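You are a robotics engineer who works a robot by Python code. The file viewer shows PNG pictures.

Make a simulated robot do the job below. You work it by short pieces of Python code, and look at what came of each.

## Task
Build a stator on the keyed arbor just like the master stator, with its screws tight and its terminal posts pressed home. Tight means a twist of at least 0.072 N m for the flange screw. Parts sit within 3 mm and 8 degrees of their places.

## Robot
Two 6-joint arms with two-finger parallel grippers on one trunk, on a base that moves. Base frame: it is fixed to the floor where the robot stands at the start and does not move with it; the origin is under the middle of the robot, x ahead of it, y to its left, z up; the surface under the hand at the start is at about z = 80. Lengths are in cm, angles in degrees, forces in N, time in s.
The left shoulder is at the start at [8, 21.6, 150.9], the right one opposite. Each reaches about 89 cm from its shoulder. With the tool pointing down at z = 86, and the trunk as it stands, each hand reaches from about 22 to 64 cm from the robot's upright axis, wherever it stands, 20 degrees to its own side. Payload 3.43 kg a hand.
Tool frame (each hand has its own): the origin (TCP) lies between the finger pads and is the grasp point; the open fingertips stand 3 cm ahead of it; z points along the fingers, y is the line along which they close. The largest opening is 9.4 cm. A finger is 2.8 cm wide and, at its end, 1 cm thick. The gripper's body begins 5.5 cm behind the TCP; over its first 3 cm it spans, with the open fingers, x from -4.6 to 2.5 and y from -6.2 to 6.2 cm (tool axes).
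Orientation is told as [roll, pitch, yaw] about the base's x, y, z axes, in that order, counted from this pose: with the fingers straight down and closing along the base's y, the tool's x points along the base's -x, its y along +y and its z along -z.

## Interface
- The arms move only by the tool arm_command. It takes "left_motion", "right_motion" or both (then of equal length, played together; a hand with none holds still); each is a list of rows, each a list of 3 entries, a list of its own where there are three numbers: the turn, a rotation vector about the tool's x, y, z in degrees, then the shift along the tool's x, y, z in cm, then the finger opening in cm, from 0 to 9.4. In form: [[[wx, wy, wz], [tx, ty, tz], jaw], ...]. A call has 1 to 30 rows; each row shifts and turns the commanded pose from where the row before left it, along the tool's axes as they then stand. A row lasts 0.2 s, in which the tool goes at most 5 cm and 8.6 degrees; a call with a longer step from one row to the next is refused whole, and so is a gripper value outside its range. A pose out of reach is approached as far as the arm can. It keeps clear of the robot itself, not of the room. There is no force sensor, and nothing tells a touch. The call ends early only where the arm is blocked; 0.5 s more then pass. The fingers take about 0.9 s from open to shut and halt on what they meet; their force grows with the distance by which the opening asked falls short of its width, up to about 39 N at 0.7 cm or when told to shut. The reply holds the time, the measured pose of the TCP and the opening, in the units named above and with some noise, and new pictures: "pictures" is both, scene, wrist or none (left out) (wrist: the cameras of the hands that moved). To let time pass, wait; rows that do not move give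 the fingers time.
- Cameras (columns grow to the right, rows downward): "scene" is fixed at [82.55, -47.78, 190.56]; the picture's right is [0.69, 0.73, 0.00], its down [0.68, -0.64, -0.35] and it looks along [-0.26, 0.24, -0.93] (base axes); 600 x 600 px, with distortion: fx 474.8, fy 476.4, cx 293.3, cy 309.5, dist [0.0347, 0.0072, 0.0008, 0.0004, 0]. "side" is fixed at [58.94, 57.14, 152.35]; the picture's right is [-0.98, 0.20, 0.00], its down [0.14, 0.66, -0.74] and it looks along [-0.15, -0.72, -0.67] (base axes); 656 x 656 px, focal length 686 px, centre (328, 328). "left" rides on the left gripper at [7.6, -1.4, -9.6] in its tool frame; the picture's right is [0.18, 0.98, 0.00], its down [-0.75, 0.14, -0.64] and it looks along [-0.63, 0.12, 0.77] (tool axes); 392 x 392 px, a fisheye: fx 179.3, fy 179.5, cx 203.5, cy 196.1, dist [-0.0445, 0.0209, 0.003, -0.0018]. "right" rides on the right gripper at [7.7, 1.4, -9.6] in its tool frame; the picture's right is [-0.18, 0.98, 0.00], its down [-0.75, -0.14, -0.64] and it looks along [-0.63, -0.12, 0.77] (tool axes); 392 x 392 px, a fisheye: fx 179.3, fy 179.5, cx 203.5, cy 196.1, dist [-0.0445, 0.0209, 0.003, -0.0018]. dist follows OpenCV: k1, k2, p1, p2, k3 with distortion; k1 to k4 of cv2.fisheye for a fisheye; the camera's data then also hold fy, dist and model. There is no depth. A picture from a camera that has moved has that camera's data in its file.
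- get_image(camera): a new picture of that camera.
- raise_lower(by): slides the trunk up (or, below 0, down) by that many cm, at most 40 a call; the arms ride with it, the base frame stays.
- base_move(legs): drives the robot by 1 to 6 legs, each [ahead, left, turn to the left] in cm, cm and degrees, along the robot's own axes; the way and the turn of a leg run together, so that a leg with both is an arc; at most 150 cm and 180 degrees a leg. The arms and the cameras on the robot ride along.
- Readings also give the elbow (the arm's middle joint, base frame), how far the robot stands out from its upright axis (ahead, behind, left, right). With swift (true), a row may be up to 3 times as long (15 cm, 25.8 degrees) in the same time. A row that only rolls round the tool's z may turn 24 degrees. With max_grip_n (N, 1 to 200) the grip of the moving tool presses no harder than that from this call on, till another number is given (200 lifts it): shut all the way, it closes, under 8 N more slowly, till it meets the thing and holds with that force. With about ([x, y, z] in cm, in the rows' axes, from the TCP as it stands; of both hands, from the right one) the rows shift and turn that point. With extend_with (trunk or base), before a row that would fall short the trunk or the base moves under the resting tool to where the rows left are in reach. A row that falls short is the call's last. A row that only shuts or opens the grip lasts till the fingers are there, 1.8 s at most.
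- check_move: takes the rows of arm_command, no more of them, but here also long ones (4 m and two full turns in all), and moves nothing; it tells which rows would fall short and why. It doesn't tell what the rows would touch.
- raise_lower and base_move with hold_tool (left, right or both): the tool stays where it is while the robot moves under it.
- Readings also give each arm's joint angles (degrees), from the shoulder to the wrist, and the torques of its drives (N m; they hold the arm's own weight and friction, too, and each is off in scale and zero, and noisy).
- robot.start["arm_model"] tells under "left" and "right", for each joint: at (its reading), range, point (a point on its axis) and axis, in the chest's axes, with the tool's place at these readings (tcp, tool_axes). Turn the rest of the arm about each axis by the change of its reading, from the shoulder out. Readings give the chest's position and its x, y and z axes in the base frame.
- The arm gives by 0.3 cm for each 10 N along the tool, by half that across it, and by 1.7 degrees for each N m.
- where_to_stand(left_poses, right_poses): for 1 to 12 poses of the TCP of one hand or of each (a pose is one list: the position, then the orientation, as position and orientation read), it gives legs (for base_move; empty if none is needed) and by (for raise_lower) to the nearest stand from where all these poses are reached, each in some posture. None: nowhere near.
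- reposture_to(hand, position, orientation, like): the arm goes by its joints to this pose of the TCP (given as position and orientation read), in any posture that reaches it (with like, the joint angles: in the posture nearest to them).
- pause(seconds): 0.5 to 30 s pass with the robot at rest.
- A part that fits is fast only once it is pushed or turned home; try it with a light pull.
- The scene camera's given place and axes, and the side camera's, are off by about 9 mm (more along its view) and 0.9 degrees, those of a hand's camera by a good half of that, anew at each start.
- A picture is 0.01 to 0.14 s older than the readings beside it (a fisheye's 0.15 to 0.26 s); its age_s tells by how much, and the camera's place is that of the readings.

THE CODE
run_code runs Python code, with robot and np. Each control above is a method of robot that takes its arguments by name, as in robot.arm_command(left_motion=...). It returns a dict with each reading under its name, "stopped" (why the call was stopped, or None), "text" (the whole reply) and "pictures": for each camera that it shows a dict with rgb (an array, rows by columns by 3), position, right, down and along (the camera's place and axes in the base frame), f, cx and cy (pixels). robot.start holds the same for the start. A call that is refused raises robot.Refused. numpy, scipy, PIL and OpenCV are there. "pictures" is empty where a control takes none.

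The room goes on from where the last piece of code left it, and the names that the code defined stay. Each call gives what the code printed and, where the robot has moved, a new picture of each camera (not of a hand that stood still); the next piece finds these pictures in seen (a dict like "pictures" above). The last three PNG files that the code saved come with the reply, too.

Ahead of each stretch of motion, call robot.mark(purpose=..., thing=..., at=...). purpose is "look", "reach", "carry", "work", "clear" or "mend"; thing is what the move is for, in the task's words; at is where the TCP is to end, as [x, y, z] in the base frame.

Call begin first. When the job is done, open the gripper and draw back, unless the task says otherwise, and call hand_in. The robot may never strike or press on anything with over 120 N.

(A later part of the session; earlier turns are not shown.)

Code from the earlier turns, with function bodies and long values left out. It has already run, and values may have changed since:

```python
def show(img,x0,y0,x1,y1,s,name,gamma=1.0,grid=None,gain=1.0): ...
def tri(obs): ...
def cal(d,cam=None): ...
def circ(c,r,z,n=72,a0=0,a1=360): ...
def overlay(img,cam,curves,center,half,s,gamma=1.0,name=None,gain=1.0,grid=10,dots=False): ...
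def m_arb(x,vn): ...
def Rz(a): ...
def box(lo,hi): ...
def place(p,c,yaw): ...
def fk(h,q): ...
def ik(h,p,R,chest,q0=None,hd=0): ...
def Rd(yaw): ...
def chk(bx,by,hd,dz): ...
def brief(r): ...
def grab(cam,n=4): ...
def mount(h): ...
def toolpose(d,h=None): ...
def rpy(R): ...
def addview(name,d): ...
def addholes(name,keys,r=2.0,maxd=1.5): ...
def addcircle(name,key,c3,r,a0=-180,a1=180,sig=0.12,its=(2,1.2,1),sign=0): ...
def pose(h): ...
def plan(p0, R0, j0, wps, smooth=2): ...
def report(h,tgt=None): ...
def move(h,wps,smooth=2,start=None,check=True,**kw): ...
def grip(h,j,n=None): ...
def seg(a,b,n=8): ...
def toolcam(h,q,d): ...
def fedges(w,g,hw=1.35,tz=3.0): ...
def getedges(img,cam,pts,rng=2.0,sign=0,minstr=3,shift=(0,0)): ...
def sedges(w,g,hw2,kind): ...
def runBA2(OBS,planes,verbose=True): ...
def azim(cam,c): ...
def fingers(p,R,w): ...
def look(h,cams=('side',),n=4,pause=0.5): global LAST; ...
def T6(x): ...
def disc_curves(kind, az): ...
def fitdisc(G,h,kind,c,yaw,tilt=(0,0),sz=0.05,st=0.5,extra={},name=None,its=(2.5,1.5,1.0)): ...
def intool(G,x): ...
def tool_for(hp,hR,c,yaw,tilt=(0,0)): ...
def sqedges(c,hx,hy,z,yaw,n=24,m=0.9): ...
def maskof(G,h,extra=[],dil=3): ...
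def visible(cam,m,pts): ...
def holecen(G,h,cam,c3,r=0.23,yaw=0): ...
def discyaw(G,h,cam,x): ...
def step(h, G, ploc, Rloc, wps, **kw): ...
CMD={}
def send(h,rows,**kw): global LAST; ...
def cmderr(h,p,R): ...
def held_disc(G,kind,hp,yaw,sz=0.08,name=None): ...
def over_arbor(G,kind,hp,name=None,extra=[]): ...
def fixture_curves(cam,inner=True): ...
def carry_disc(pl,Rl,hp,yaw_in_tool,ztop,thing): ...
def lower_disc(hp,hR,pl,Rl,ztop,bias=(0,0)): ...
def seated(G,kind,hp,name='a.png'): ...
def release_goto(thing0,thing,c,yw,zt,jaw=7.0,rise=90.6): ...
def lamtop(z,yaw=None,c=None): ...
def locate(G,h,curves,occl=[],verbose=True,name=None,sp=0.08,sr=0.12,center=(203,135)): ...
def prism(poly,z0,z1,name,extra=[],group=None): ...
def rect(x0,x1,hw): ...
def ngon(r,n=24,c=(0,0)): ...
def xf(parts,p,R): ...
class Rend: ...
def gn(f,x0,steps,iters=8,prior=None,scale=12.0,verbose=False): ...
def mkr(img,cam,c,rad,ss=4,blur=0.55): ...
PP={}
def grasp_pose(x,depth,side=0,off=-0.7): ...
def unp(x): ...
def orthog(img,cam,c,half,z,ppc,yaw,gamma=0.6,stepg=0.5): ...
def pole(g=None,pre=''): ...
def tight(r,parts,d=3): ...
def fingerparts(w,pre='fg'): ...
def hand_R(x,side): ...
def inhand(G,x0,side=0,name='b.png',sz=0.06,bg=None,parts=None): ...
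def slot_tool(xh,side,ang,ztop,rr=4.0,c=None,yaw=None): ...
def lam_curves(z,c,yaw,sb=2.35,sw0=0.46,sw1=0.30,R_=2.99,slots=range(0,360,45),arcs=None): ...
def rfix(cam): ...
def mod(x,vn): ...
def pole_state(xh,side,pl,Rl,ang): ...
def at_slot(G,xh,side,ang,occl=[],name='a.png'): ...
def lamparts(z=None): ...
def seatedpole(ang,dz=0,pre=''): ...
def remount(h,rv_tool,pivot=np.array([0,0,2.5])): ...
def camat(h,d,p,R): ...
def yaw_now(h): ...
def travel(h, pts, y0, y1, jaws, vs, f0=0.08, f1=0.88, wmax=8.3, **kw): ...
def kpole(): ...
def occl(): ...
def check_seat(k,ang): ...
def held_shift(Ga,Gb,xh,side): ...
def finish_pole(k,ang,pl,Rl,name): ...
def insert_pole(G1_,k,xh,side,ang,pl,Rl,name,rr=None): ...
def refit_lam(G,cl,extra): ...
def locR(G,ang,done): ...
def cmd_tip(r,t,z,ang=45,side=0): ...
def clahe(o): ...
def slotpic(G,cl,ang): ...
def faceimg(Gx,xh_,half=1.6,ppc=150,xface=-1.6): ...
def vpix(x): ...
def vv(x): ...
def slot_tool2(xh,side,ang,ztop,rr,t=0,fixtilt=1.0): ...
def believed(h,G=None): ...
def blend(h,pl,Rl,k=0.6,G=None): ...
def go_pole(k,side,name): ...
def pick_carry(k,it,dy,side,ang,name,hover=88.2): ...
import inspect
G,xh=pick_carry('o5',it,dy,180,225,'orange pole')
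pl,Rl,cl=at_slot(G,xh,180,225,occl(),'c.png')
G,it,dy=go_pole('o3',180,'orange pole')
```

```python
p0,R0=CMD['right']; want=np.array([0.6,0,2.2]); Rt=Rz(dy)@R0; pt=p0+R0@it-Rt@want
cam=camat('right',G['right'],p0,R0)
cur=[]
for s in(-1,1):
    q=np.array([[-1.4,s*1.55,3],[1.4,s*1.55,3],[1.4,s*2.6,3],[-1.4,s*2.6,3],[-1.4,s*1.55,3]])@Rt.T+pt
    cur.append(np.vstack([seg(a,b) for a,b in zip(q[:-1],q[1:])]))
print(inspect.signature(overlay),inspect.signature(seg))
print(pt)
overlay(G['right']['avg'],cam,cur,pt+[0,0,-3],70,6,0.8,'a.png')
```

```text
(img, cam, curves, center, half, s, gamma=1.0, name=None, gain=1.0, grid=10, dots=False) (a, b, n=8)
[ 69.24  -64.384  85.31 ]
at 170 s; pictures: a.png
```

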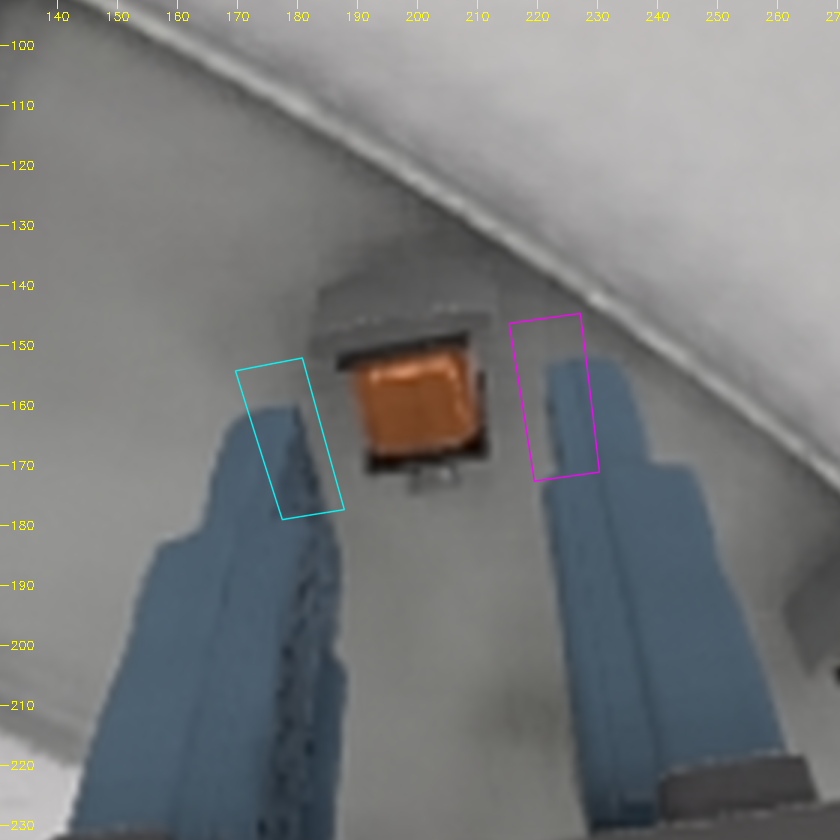

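```python
G,xh=pick_carry('o3',it,dy,180,135,'orange pole'); pl,Rl,cl=at_slot(G,xh,180,135,occl(),'c.png')
```

```text
t 170.9 right pose [ 69.144 -64.271  85.131] [ 0.14  0.11 59.84] read [69.16, -64.35, 85.17] [0.0, 0.0, 59.8] w 2.77 err [-0.096  0.112 -0.179]
   q [31.0, 19.9, 0.0, 63.5, 0.0, -83.5, -78.8] tq [-0.19, 15.61, -0.1, 6.96, -0.34, 0.0, 0.28] chest [12.52, -29.74, 145.83]
t 172.1 right pose [ 69.187 -64.281  85.168] [ 0.18  0.13 59.83] read [69.2, -64.35, 85.21] [0.0, 0.0, 59.8] w 1.79 
   q [31.0, 20.0, 0.0, 63.5, 0.0, -83.6, -78.8] tq [-0.15, 16.08, -0.2, 7.05, -0.36, -0.09, 0.28] chest [12.54, -29.75, 145.83]
look t 172.6 right [ 69.185 -64.28   85.167] [ 0.2   0.13 59.83] w 1.79 tq [-0.21, 16.28, -0.23, 6.78, -0.37, 0.01, 0.26]
hand z [85.211 85.25  85.247 85.29 ] 85.30995423365562 -> in hand 2.151726162899436
gn it 3 rms 5.38
in hand [ 0.654  0.019  2.147  0.742 -0.118 -0.008]
t 176.8 right pose [ 48.96  -11.895  90.245] [ -0.02   0.04 -38.08] read [49.24, -12.0, 90.42] [0.0, 0.0, -38.1] w 1.79 err [-0.173  0.139 -0.102]
   q [-44.8, 14.1, 0.0, 81.2, 0.0, -95.3, 94.8] tq [0.13, 14.82, -0.12, 7.2, -0.24, 0.11, 0.21] chest [12.53, -29.72, 145.83]
look t 177.3 right [ 48.973 -11.909  90.273] [  0.01   0.05 -38.06] w 1.79 tq [-0.13, 14.52, -0.04, 7.2, -0.31, 0.01, 0.24]
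locate [ 0.304 -0.044  0.109  0.008 -0.08   0.09 ] n 38 of 38 med 0.09
   actual-cmd [0.144 0.082 0.035] [ 0.05 -0.04 -0.  ]
pole (by its dovetail end) r,t,ztop [ 4.008 -0.159 88.235] tilt/yaw [-0.18  0.01 -0.  ]
at 177 s; pictures: scene, right, side, b.png, c.png
```

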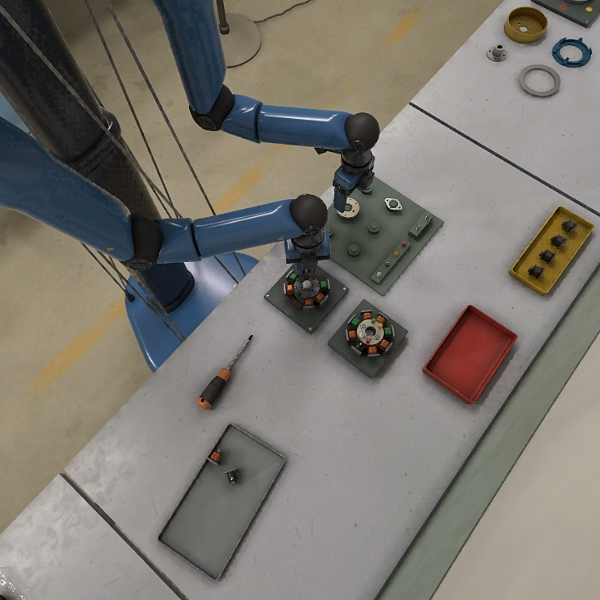

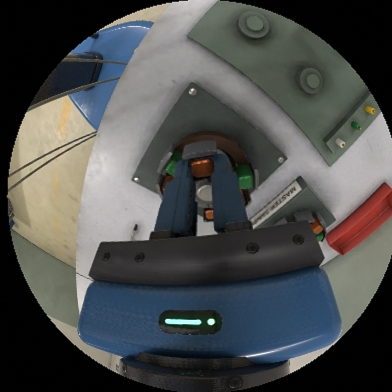

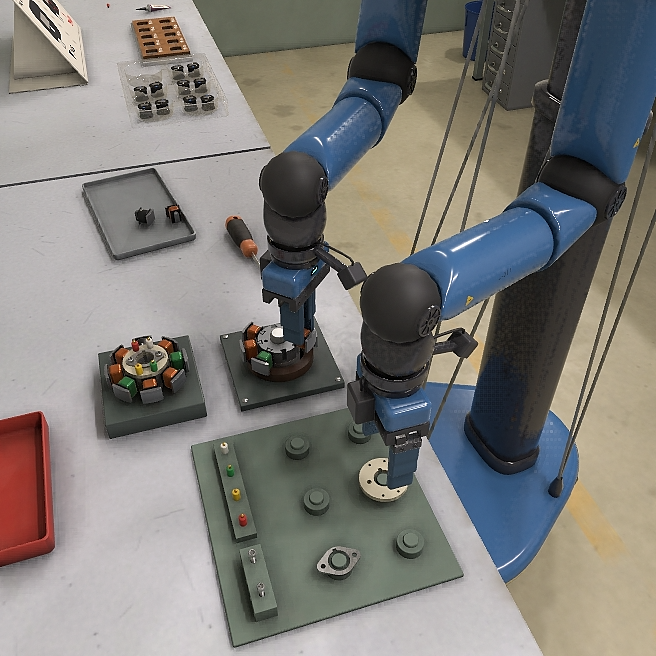

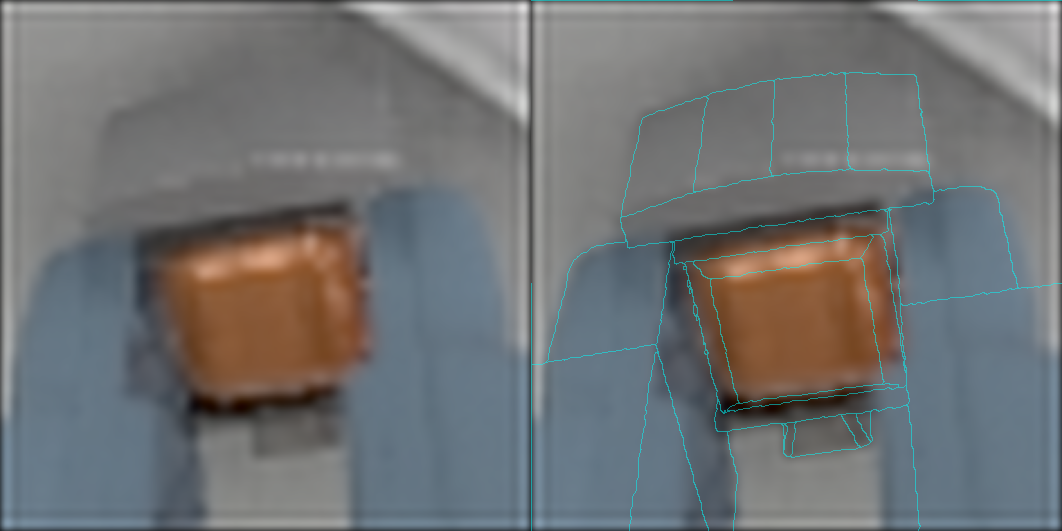

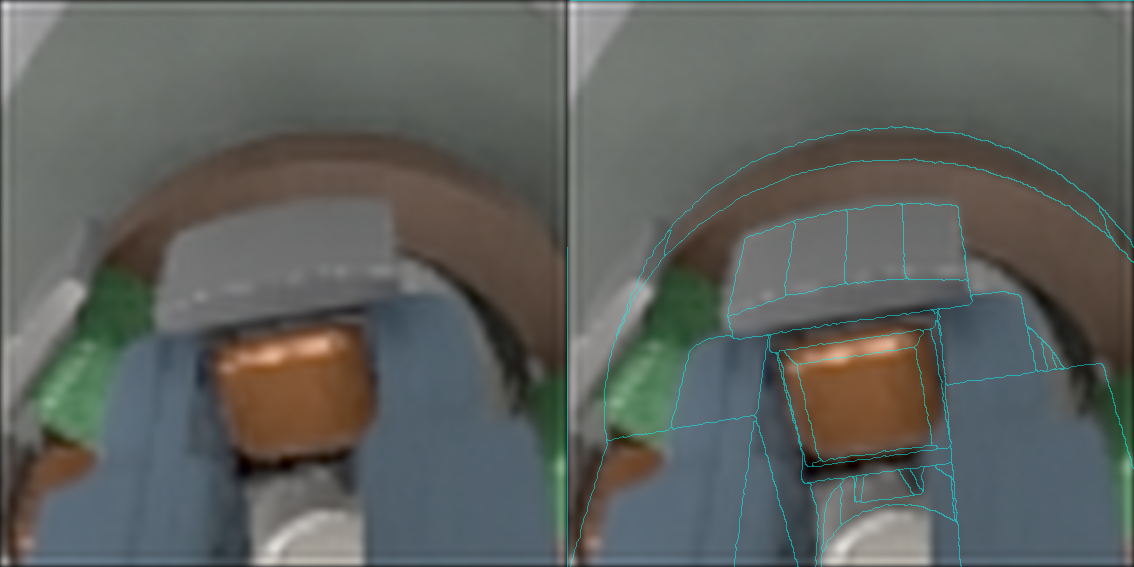

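```python
G=insert_pole(G,'o3',xh,180,135,pl,Rl,'orange pole',rr=4.06)
```

```text
t 179.2 right pose [ 49.182 -11.96   89.198] [  0.05   0.01 -37.98] read [49.09, -12.07, 89.13] [0.1, 0.0, -38.1] w 1.79 err [ 0.042  0.081 -0.009]
   q [-44.7, 14.0, 0.0, 79.3, 0.0, -93.2, 94.7] tq [-0.01, 15.55, -0.03, 7.14, -0.33, 0.08, 0.24] chest [12.52, -29.73, 145.83]
look t 179.7 right [ 49.192 -11.951  89.208] [  0.05   0.01 -37.98] w 1.79 tq [-0.11, 14.95, 0.11, 7.14, -0.32, 0.09, 0.25]
locate [ 0.04  -0.116  0.009 -0.053  0.004  0.071] n 37 of 37 med 0.07
   actual-cmd [ 0.091 -0.026  0.011] [-0.02 -0.01  0.08]
pole (by its dovetail end) r,t,ztop [ 3.97  -0.038 87.071] tilt/yaw [-0.13  0.03  0.06]
held shift px 0.0 mismatch 0.014
t 180.9 right pose [ 48.963 -12.063  88.575] [  0.02   0.03 -38.1 ] read [48.99, -12.12, 88.56] [0.0, 0.0, -37.9] w 1.79 err [-0.205 -0.015 -0.005]
   q [-44.8, 14.0, 0.0, 78.2, 0.0, -92.1, 94.8] tq [-0.24, 15.04, -0.16, 7.05, -0.32, 0.1, 0.28] chest [12.53, -29.73, 145.83]
t 181.9 right pose [ 48.985 -12.041  88.565] [  0.03   0.03 -38.09] read [49.01, -12.1, 88.55] [0.1, 0.0, -37.9] w 2.71 
   q [-44.8, 14.1, 0.0, 78.1, 0.0, -92.1, 94.8] tq [-0.07, 14.32, -0.05, 6.95, -0.33, 0.03, 0.24] chest [12.52, -29.73, 145.84]
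look t 182.4 right [ 48.984 -12.052  88.555] [  0.02   0.03 -38.1 ] w 2.71 tq [-0.35, 14.33, -0.01, 6.9, -0.33, 0.05, 0.26]
locate [ 0.213 -0.013  0.027 -0.01  -0.037  0.135] n 37 of 37 med 0.07
   actual-cmd [ 0.029 -0.017  0.002] [-0.01  0.    0.07]
seat dz 0.0 [4.52 4.54 4.46 4.48 4.71 4.81 4.85 4.89 5.03 5.19 5.39 5.59 5.77 5.85 5.89]
at 182 s; pictures: scene, right, side, b.png, a.png
```

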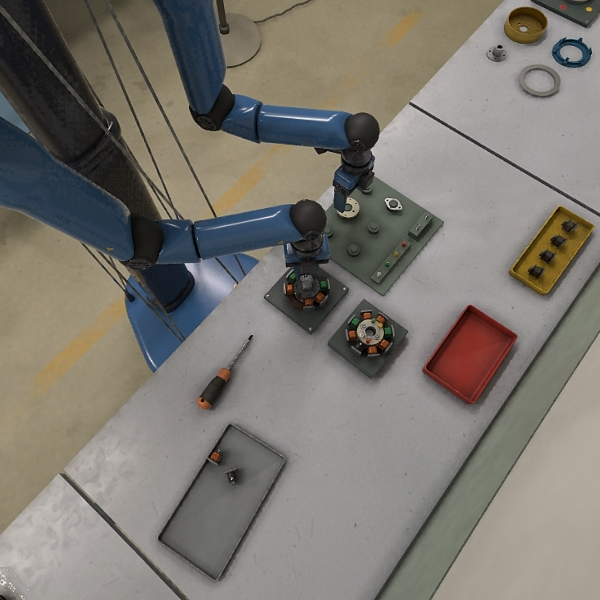

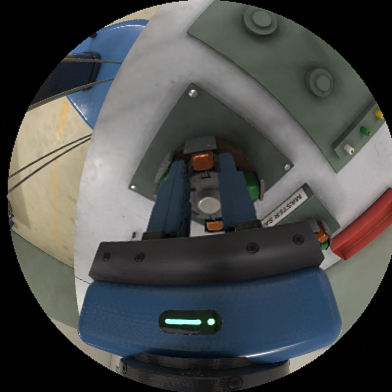

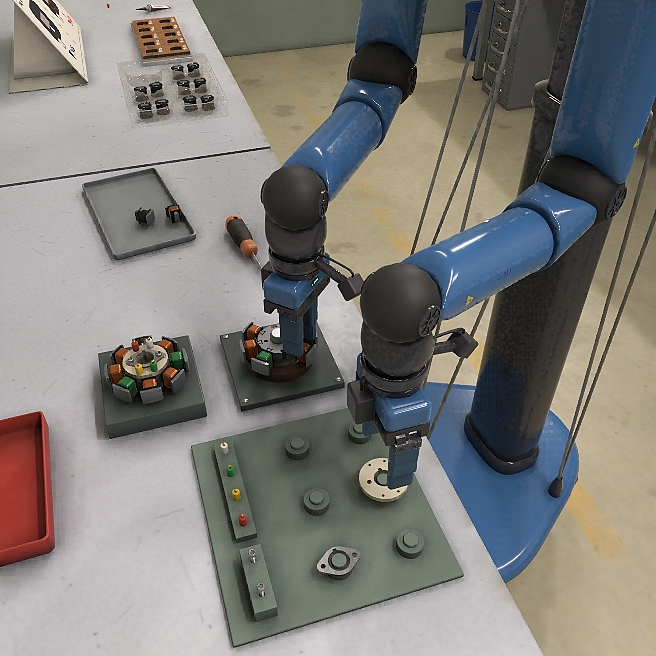

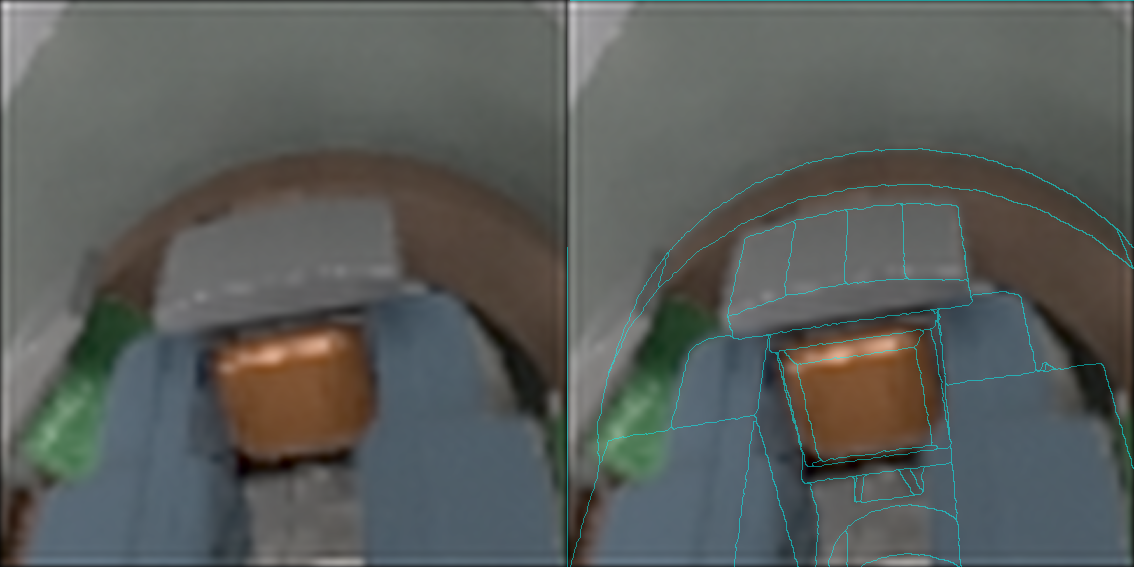

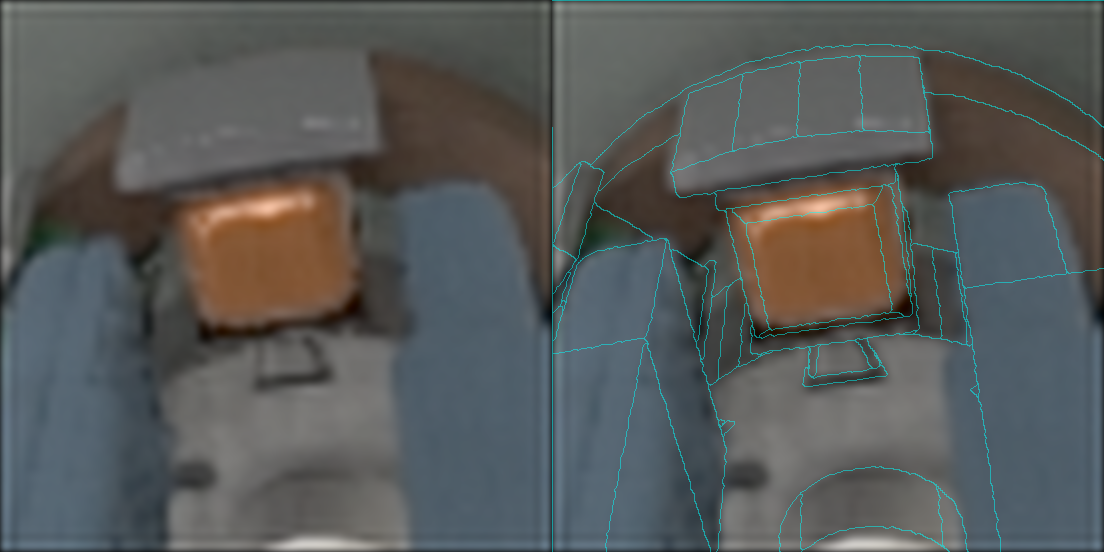

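```python
def footprint(G,it,dy,side,jaw=2.9,name='b.png'):
    p0,R0=CMD['right']; want=np.array([-0.6 if side==0 else 0.6,0,2.2]); Rt=Rz(dy)@R0; pt=p0+R0@it-Rt@want
    cam=camat('right',G['right'],p0,R0); cur=[]; a=jaw/2+0.1
    for s in(-1,1):
        q=np.array([[-1.4,s*a,3],[1.4,s*a,3],[1.4,s*(a+1.05),3],[-1.4,s*(a+1.05),3],[-1.4,s*a,3]])@Rt.T+pt
        cur.append(np.vstack([seg(a_,b_) for a_,b_ in zip(q[:-1],q[1:])]))
    overlay(G['right']['avg'],cam,cur,pt+[0,0,-3],60,6,0.8,name)
G,it,dy=go_pole('o1',0,'orange pole'); footprint(G,it,dy,0)
```

```text
t 185.9 right pose [ 65.025 -54.533  86.719] [ -0.04   0.09 -73.07] read [65.04, -54.67, 86.87] [0.1, 0.0, -73.1] w 3.11 err [-0.106  0.031 -0.191]
   q [19.8, 8.3, 0.0, 82.6, 0.0, -90.9, 65.2] tq [-0.67, 12.36, 0.0, 7.1, -0.39, 0.09, 0.32] chest [12.51, -29.73, 145.83]
look t 186.4 right [ 65.057 -54.46   86.769] [ -0.12   0.11 -73.4 ] w 3.11 tq [-0.23, 13.22, 0.18, 6.75, -0.34, 0.08, 0.26]
   actual-cmd [-0.083  0.01  -0.026] [ 0.03  0.07 -0.1 ]
gn it 3 rms 20.7
pole [ 65.319 -55.176 -76.903] was [ 65.303 -55.14   83.11  -73.353] in tool [-0.66   0.052  3.784] dyaw -3.5120588629332588
at 186 s; pictures: scene, right, side, a.png, b.png
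```

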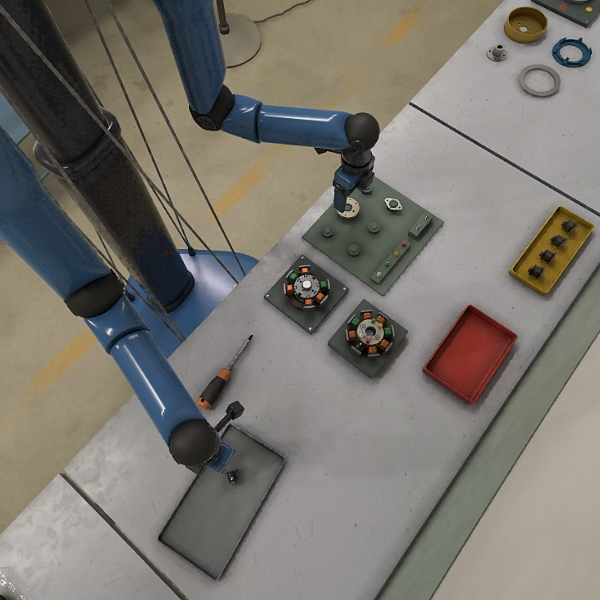

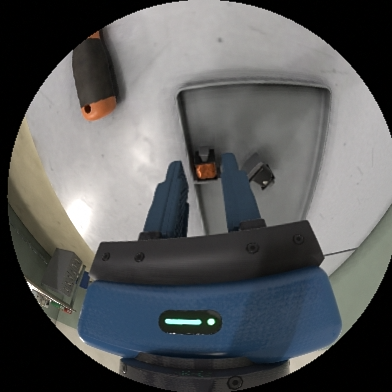

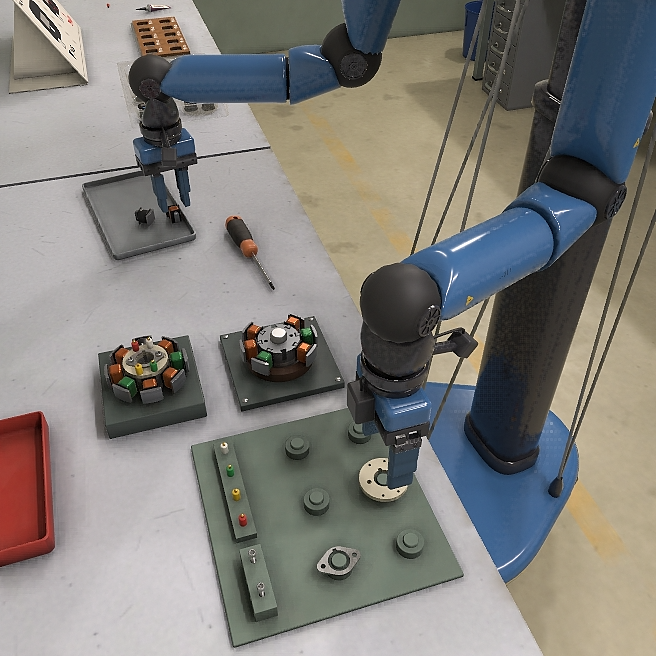

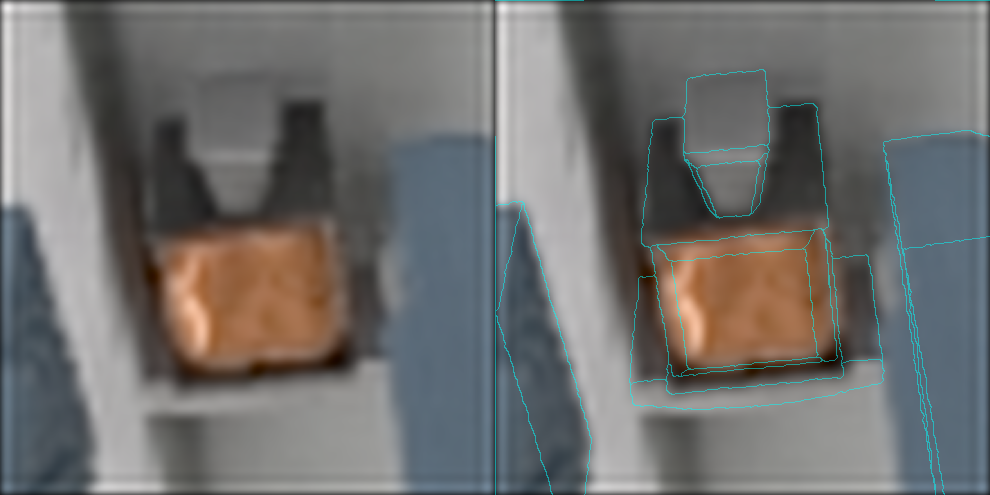

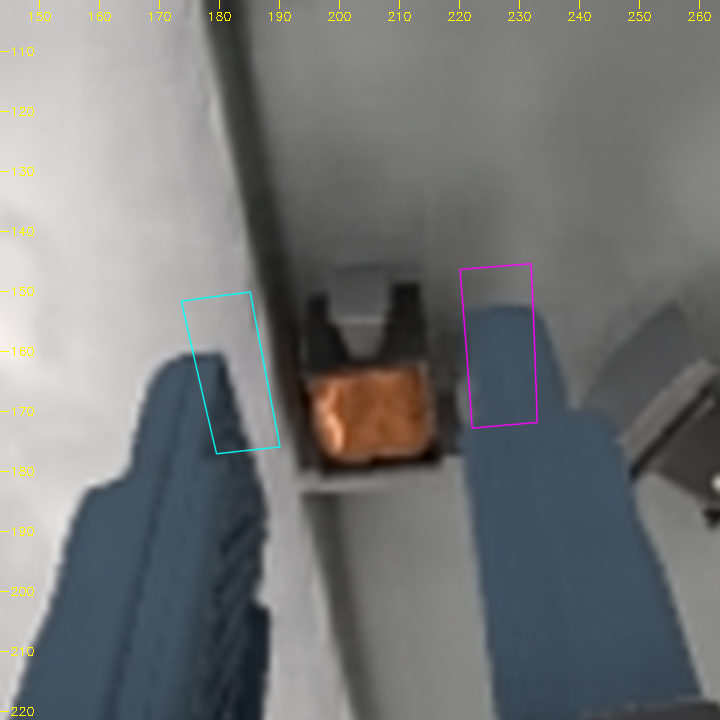

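```python
Gs=look('right',('side','scene'),n=4,pause=0)
p0,R0=CMD['right']; cr=camat('right',Gs['right'],p0,R0); cs=cal(Gs['side']); cc=cal(Gs['scene'])
show(Gs['right']['avg'],160,65,250,155,9,'a.png'); show(Gs['side']['avg'],150,190,210,260,12,'b.png'); show(Gs['scene']['avg'],205,410,300,490,9,'c.png')
```

```text
look t 186.4 right [ 65.057 -54.46   86.769] [ -0.12   0.11 -73.4 ] w 3.11 tq [-0.23, 13.22, 0.18, 6.75, -0.34, 0.08, 0.26]
at 186 s; pictures: a.png, b.png, c.png
```

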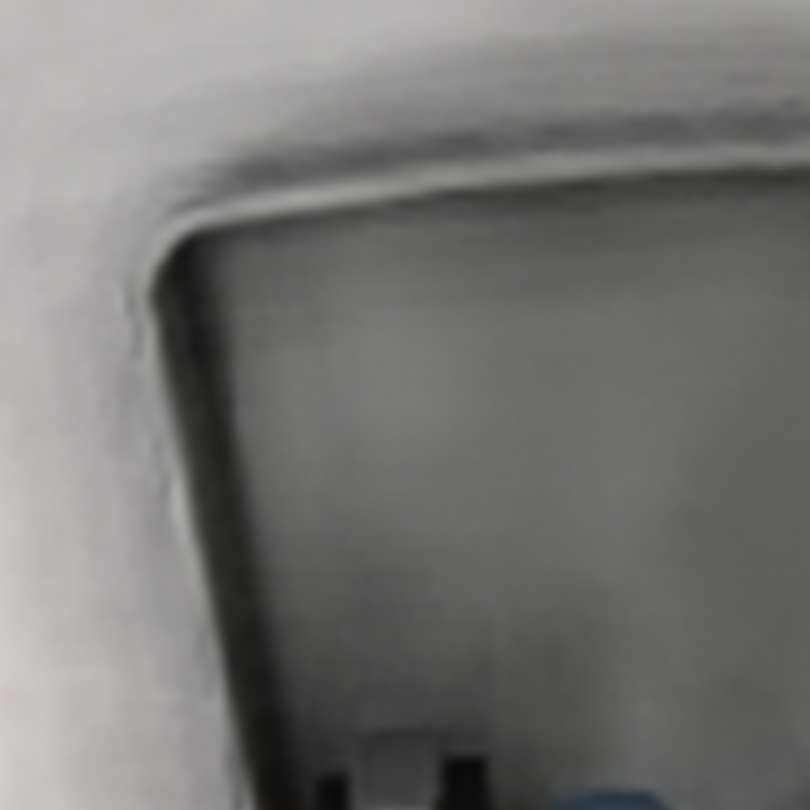

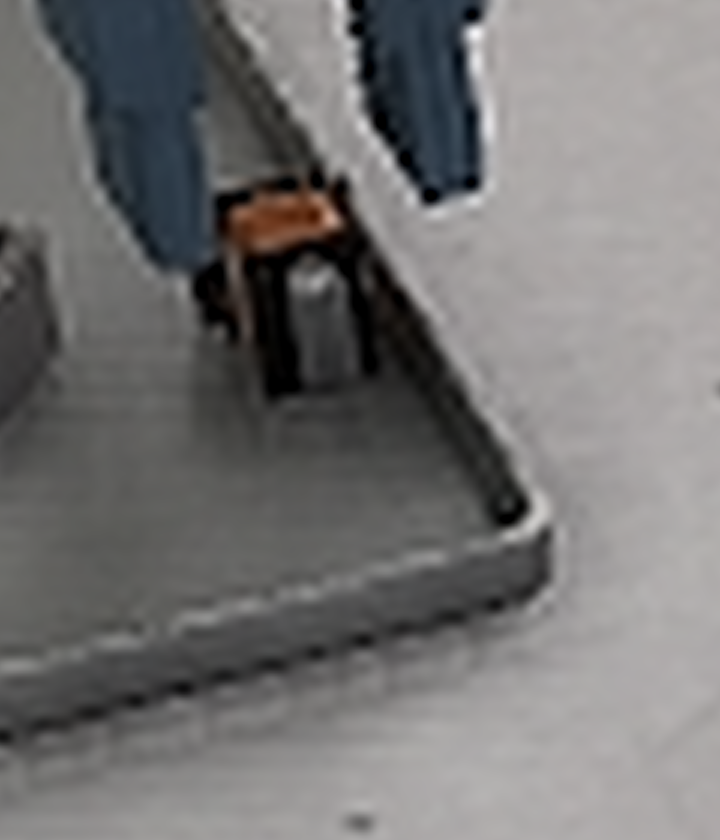

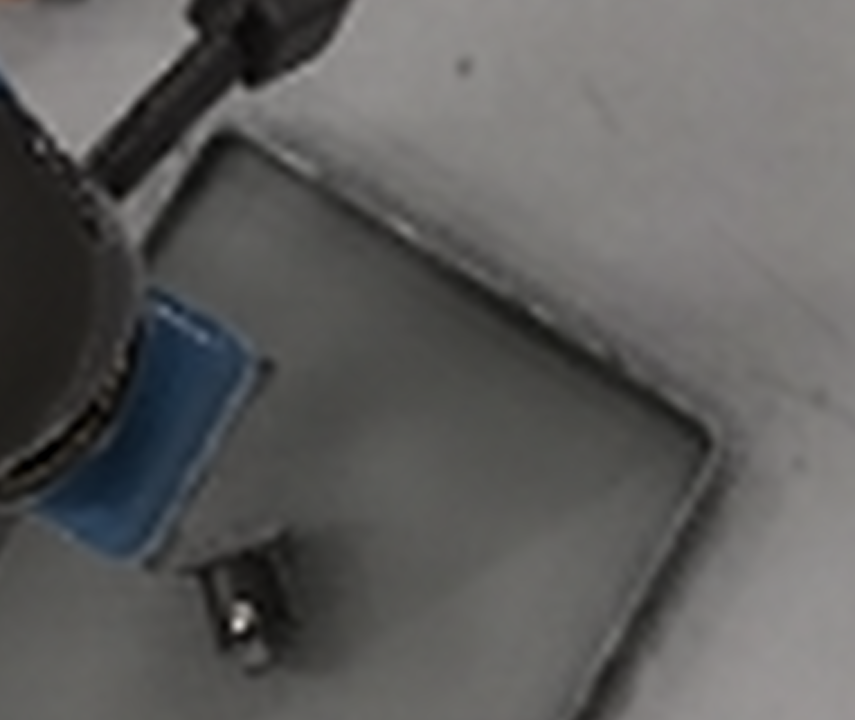

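```python
ur=np.array([160+165/9-.5,65+235/9-.5]); us=np.array([150+540/12-.5,190+518/12-.5]); uc=np.array([205+222/9-.5,410+125/9-.5])
print(tri([(cr,ur),(cs,us)]),tri([(cr,ur),(cs,us),(cc,uc)]),tri([(cs,us),(cc,uc)]))
```

```text
(array([ 62.249, -48.375,  81.506]), array([-0.587,  0.034, -1.203,  0.405])) (array([ 62.241, -48.39 ,  81.493]), array([-0.673,  0.178, -1.153,  0.416,  0.449, -0.037])) (array([ 62.087, -48.481,  81.475]), array([-0.298,  0.117, -0.313, -0.244]))
at 186 s; pictures: none, as the robot has not moved
```

```python
G,xh=pick_carry('o1',it,dy,0,90,'orange pole'); pl,Rl,cl=at_slot(G,xh,0,90,occl(),'c.png')
```

```text
t 188.0 right pose [ 65.177 -54.595  85.284] [ -0.06   0.13 -76.71] read [65.09, -54.72, 85.17] [-0.2, 0.0, -76.7] w 2.71 err [-0.006 -0.003 -0.027]
   q [19.8, 8.9, 0.0, 79.0, 0.0, -88.0, 69.0] tq [-0.34, 13.32, -0.17, 6.6, -0.35, 0.12, 0.25] chest [12.53, -29.74, 145.83]
t 189.1 right pose [ 65.131 -54.595  85.331] [ -0.09   0.08 -76.73] read [65.04, -54.72, 85.22] [-0.2, 0.0, -76.7] w 1.8 
   q [19.8, 8.8, 0.0, 79.1, -0.1, -88.1, 69.0] tq [-0.83, 12.89, -0.13, 6.45, -0.25, -0.03, 0.29] chest [12.52, -29.73, 145.84]
look t 189.6 right [ 65.139 -54.579  85.324] [ -0.11   0.07 -76.73] w 1.8 tq [-0.34, 12.92, -0.21, 6.62, -0.2, 0.05, 0.26]
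hand z [85.364 85.25  85.404 85.29 ] 85.31022067653012 -> in hand 2.213589975518758
gn it 4 rms 5.52
in hand [-0.622 -0.021  2.211  0.46   0.414 -0.96 ]
t 195.3 right pose [ 51.353 -10.809  90.319] [ 0.17 -0.18 96.75] read [51.36, -10.82, 90.31] [0.1, -0.1, 96.7] w 1.8 err [-0.048 -0.034 -0.114]
   q [-43.2, 17.9, 0.0, 75.8, 0.2, -93.7, -41.5] tq [-0.44, 15.42, 0.02, 7.35, -0.37, 0.07, 0.29] chest [12.53, -29.71, 145.83]
look t 195.8 right [ 51.352 -10.826  90.342] [ 0.15 -0.19 96.71] w 1.8 tq [-0.18, 15.71, -0.07, 7.25, -0.34, 0.02, 0.27]
locate [ 0.076  0.077  0.052 -0.099 -0.084  0.098] n 82 of 83 med 0.11
   actual-cmd [ 0.026  0.026 -0.039] [0.08 0.09 0.05]
pole (by its dovetail end) r,t,ztop [ 4.1   -0.023 88.16 ] tilt/yaw [-0.33 -1.05  0.05]
at 196 s; pictures: scene, right, side, b.png, c.png
```

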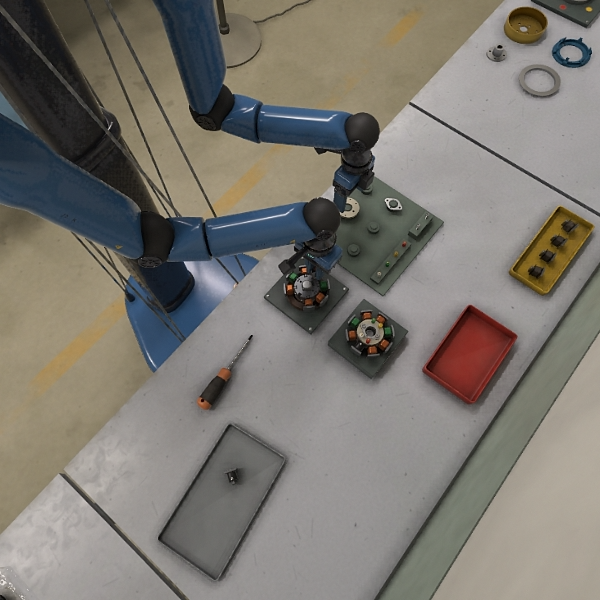

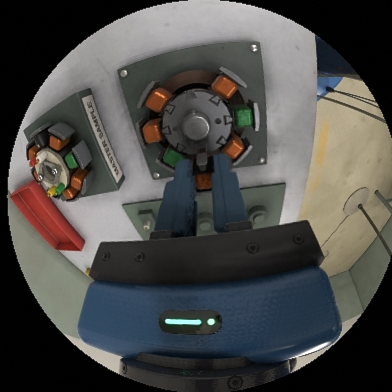

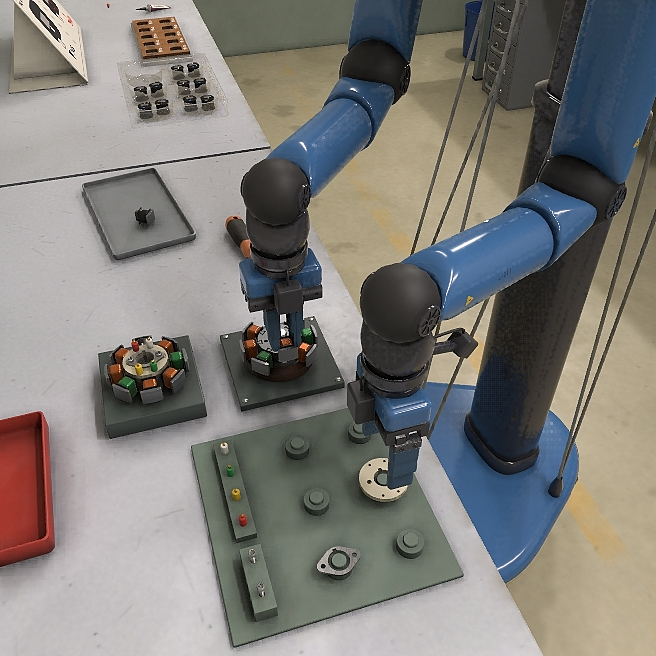

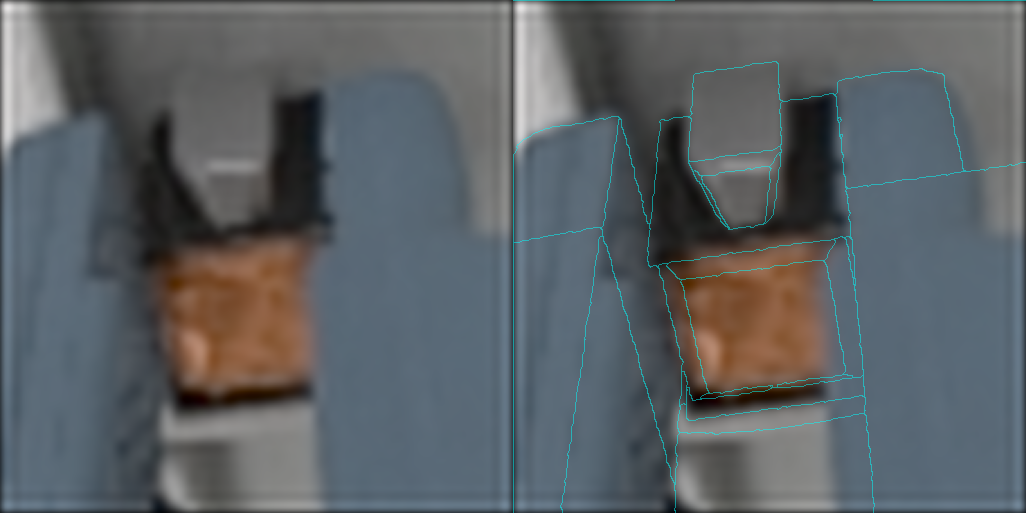

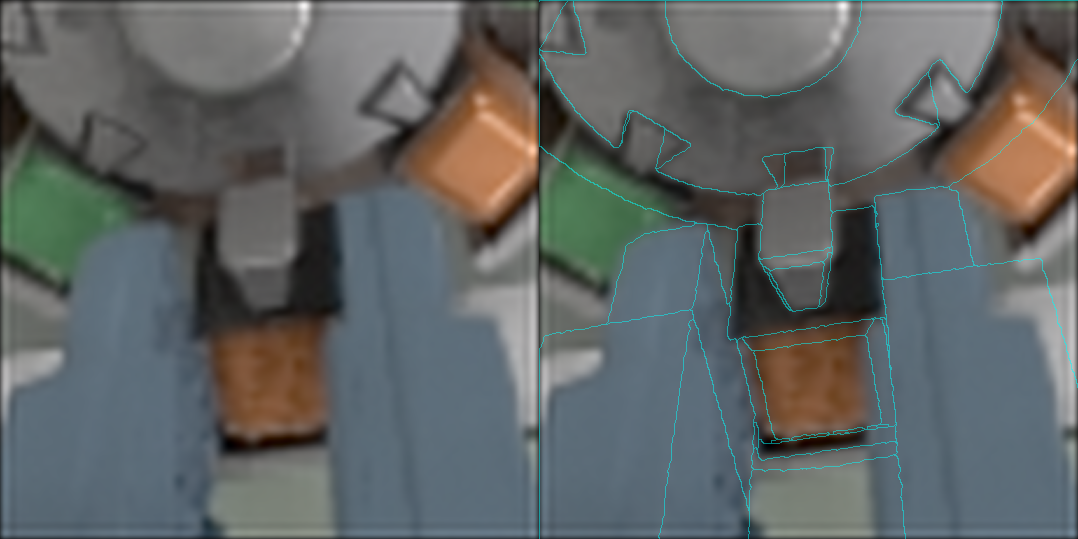

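```python
G=insert_pole(G,'o1',xh,0,90,pl,Rl,'orange pole',rr=4.06)
```

```text
t 197.6 right pose [ 51.414 -10.79   89.271] [ 0.11 -0.11 96.68] read [51.33, -10.88, 89.28] [0.1, -0.1, 96.7] w 1.8 err [ 0.012 -0.005 -0.021]
   q [-43.2, 17.9, 0.0, 74.0, 0.2, -91.8, -41.5] tq [-0.16, 15.54, -0.16, 7.04, -0.34, 0.01, 0.26] chest [12.53, -29.72, 145.83]
look t 198.1 right [ 51.415 -10.796  89.275] [ 0.1  -0.13 96.68] w 1.8 tq [-0.21, 15.4, -0.21, 6.94, -0.37, -0.05, 0.28]
locate [-0.005  0.009  0.091 -0.087 -0.091  0.061] n 83 of 84 med 0.16
   actual-cmd [ 0.008 -0.002  0.073] [-0.    0.01 -0.01]
pole (by its dovetail end) r,t,ztop [ 4.059 -0.005 87.132] tilt/yaw [-0.39 -0.99 -0.01]
held shift px 0.0 mismatch 0.017
t 199.1 right pose [ 51.28  -10.875  88.59 ] [ 0.21  0.03 96.68] read [51.29, -10.81, 88.63] [0.1, -0.1, 96.7] w 1.8 err [-0.124 -0.09   0.01 ]
   q [-43.1, 18.0, 0.0, 72.4, 0.2, -90.5, -41.5] tq [-0.14, 15.91, -0.16, 6.81, -0.42, 0.07, 0.25] chest [12.53, -29.72, 145.83]
t 200.1 right pose [ 51.301 -10.855  88.57 ] [ 0.21  0.03 96.68] read [51.32, -10.79, 88.6] [0.1, -0.1, 96.7] w 2.7 
   q [-43.1, 18.1, 0.0, 72.3, 0.2, -90.4, -41.6] tq [-0.23, 15.39, -0.15, 6.89, -0.34, 0.05, 0.27] chest [12.52, -29.73, 145.83]
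look t 200.6 right [ 51.291 -10.856  88.56 ] [ 0.21  0.04 96.68] w 2.7 tq [-0.21, 15.71, -0.1, 6.76, -0.35, 0.01, 0.27]
locate [ 0.158  0.082  0.057  0.018 -0.115  0.031] n 81 of 82 med 0.14
   actual-cmd [0.044 0.012 0.037] [-0.14  0.03 -0.02]
seat dz 0.0 [8.29 8.04 7.99 8.11 8.24 8.33 8.44 8.58 8.68 8.8  8.95 9.11 9.23 9.28 9.22]
at 201 s; pictures: scene, right, side, b.png, a.png
```

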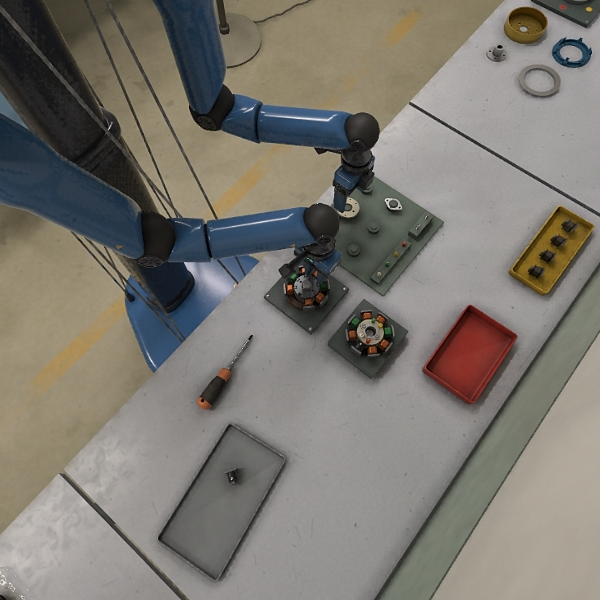

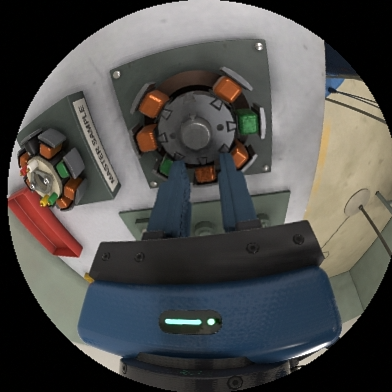

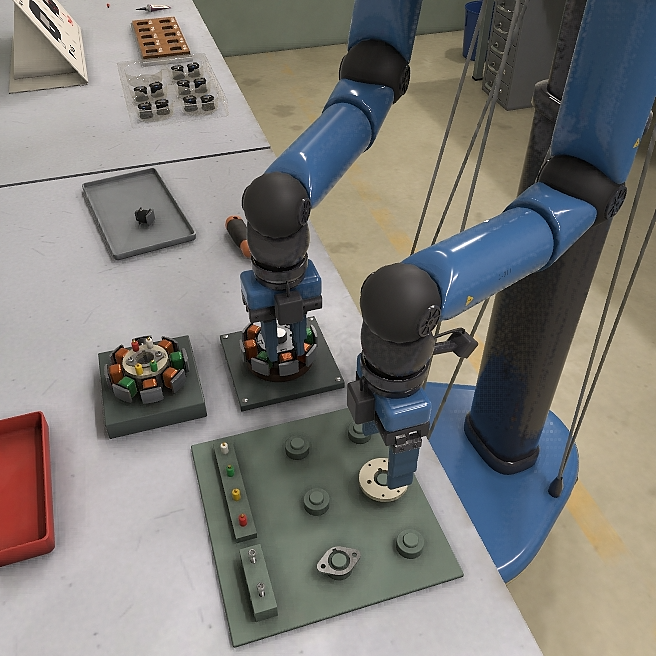

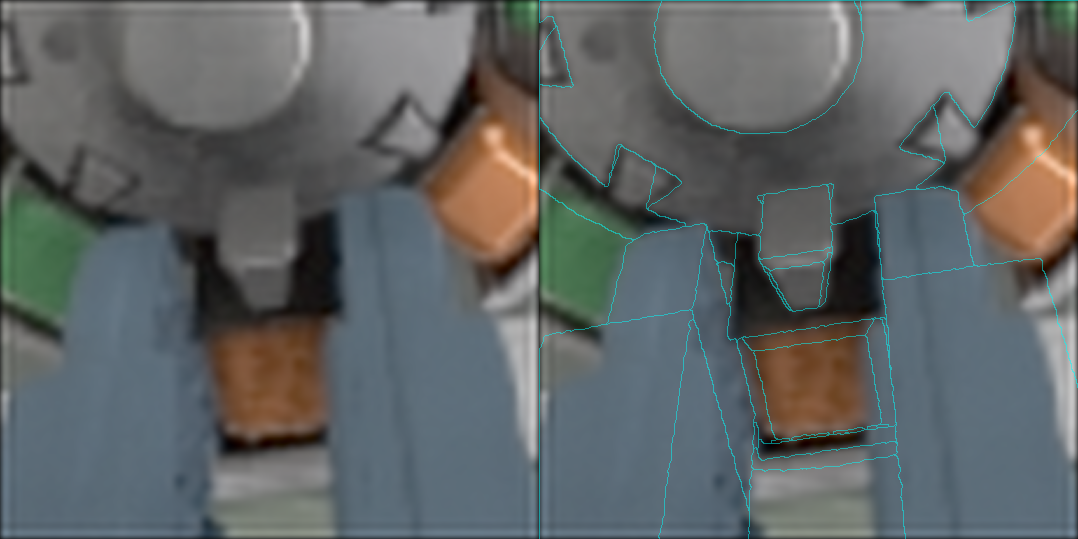

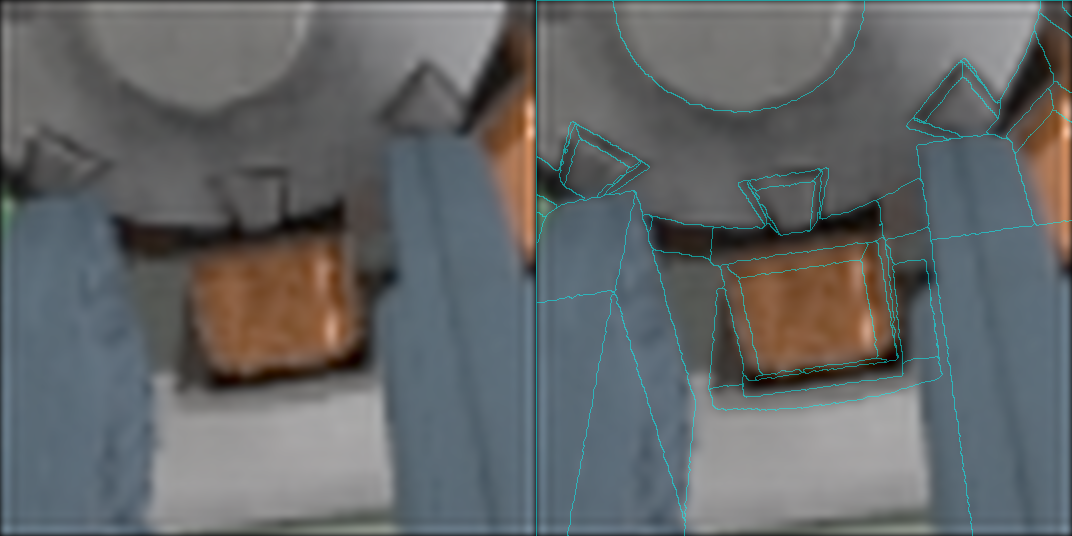

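```python
print(PP['k'])
show(G['right']['avg'],10,100,120,230,8,'a.png',0.6); show(G['side']['avg'],125,195,165,235,20,'b.png',0.6); show(G['side']['avg'],100,325,200,410,10,'c.png',0.6)
```

```text
[ 70.795 -55.015  83.11  155.097]
at 201 s; pictures: a.png, b.png, c.png
```

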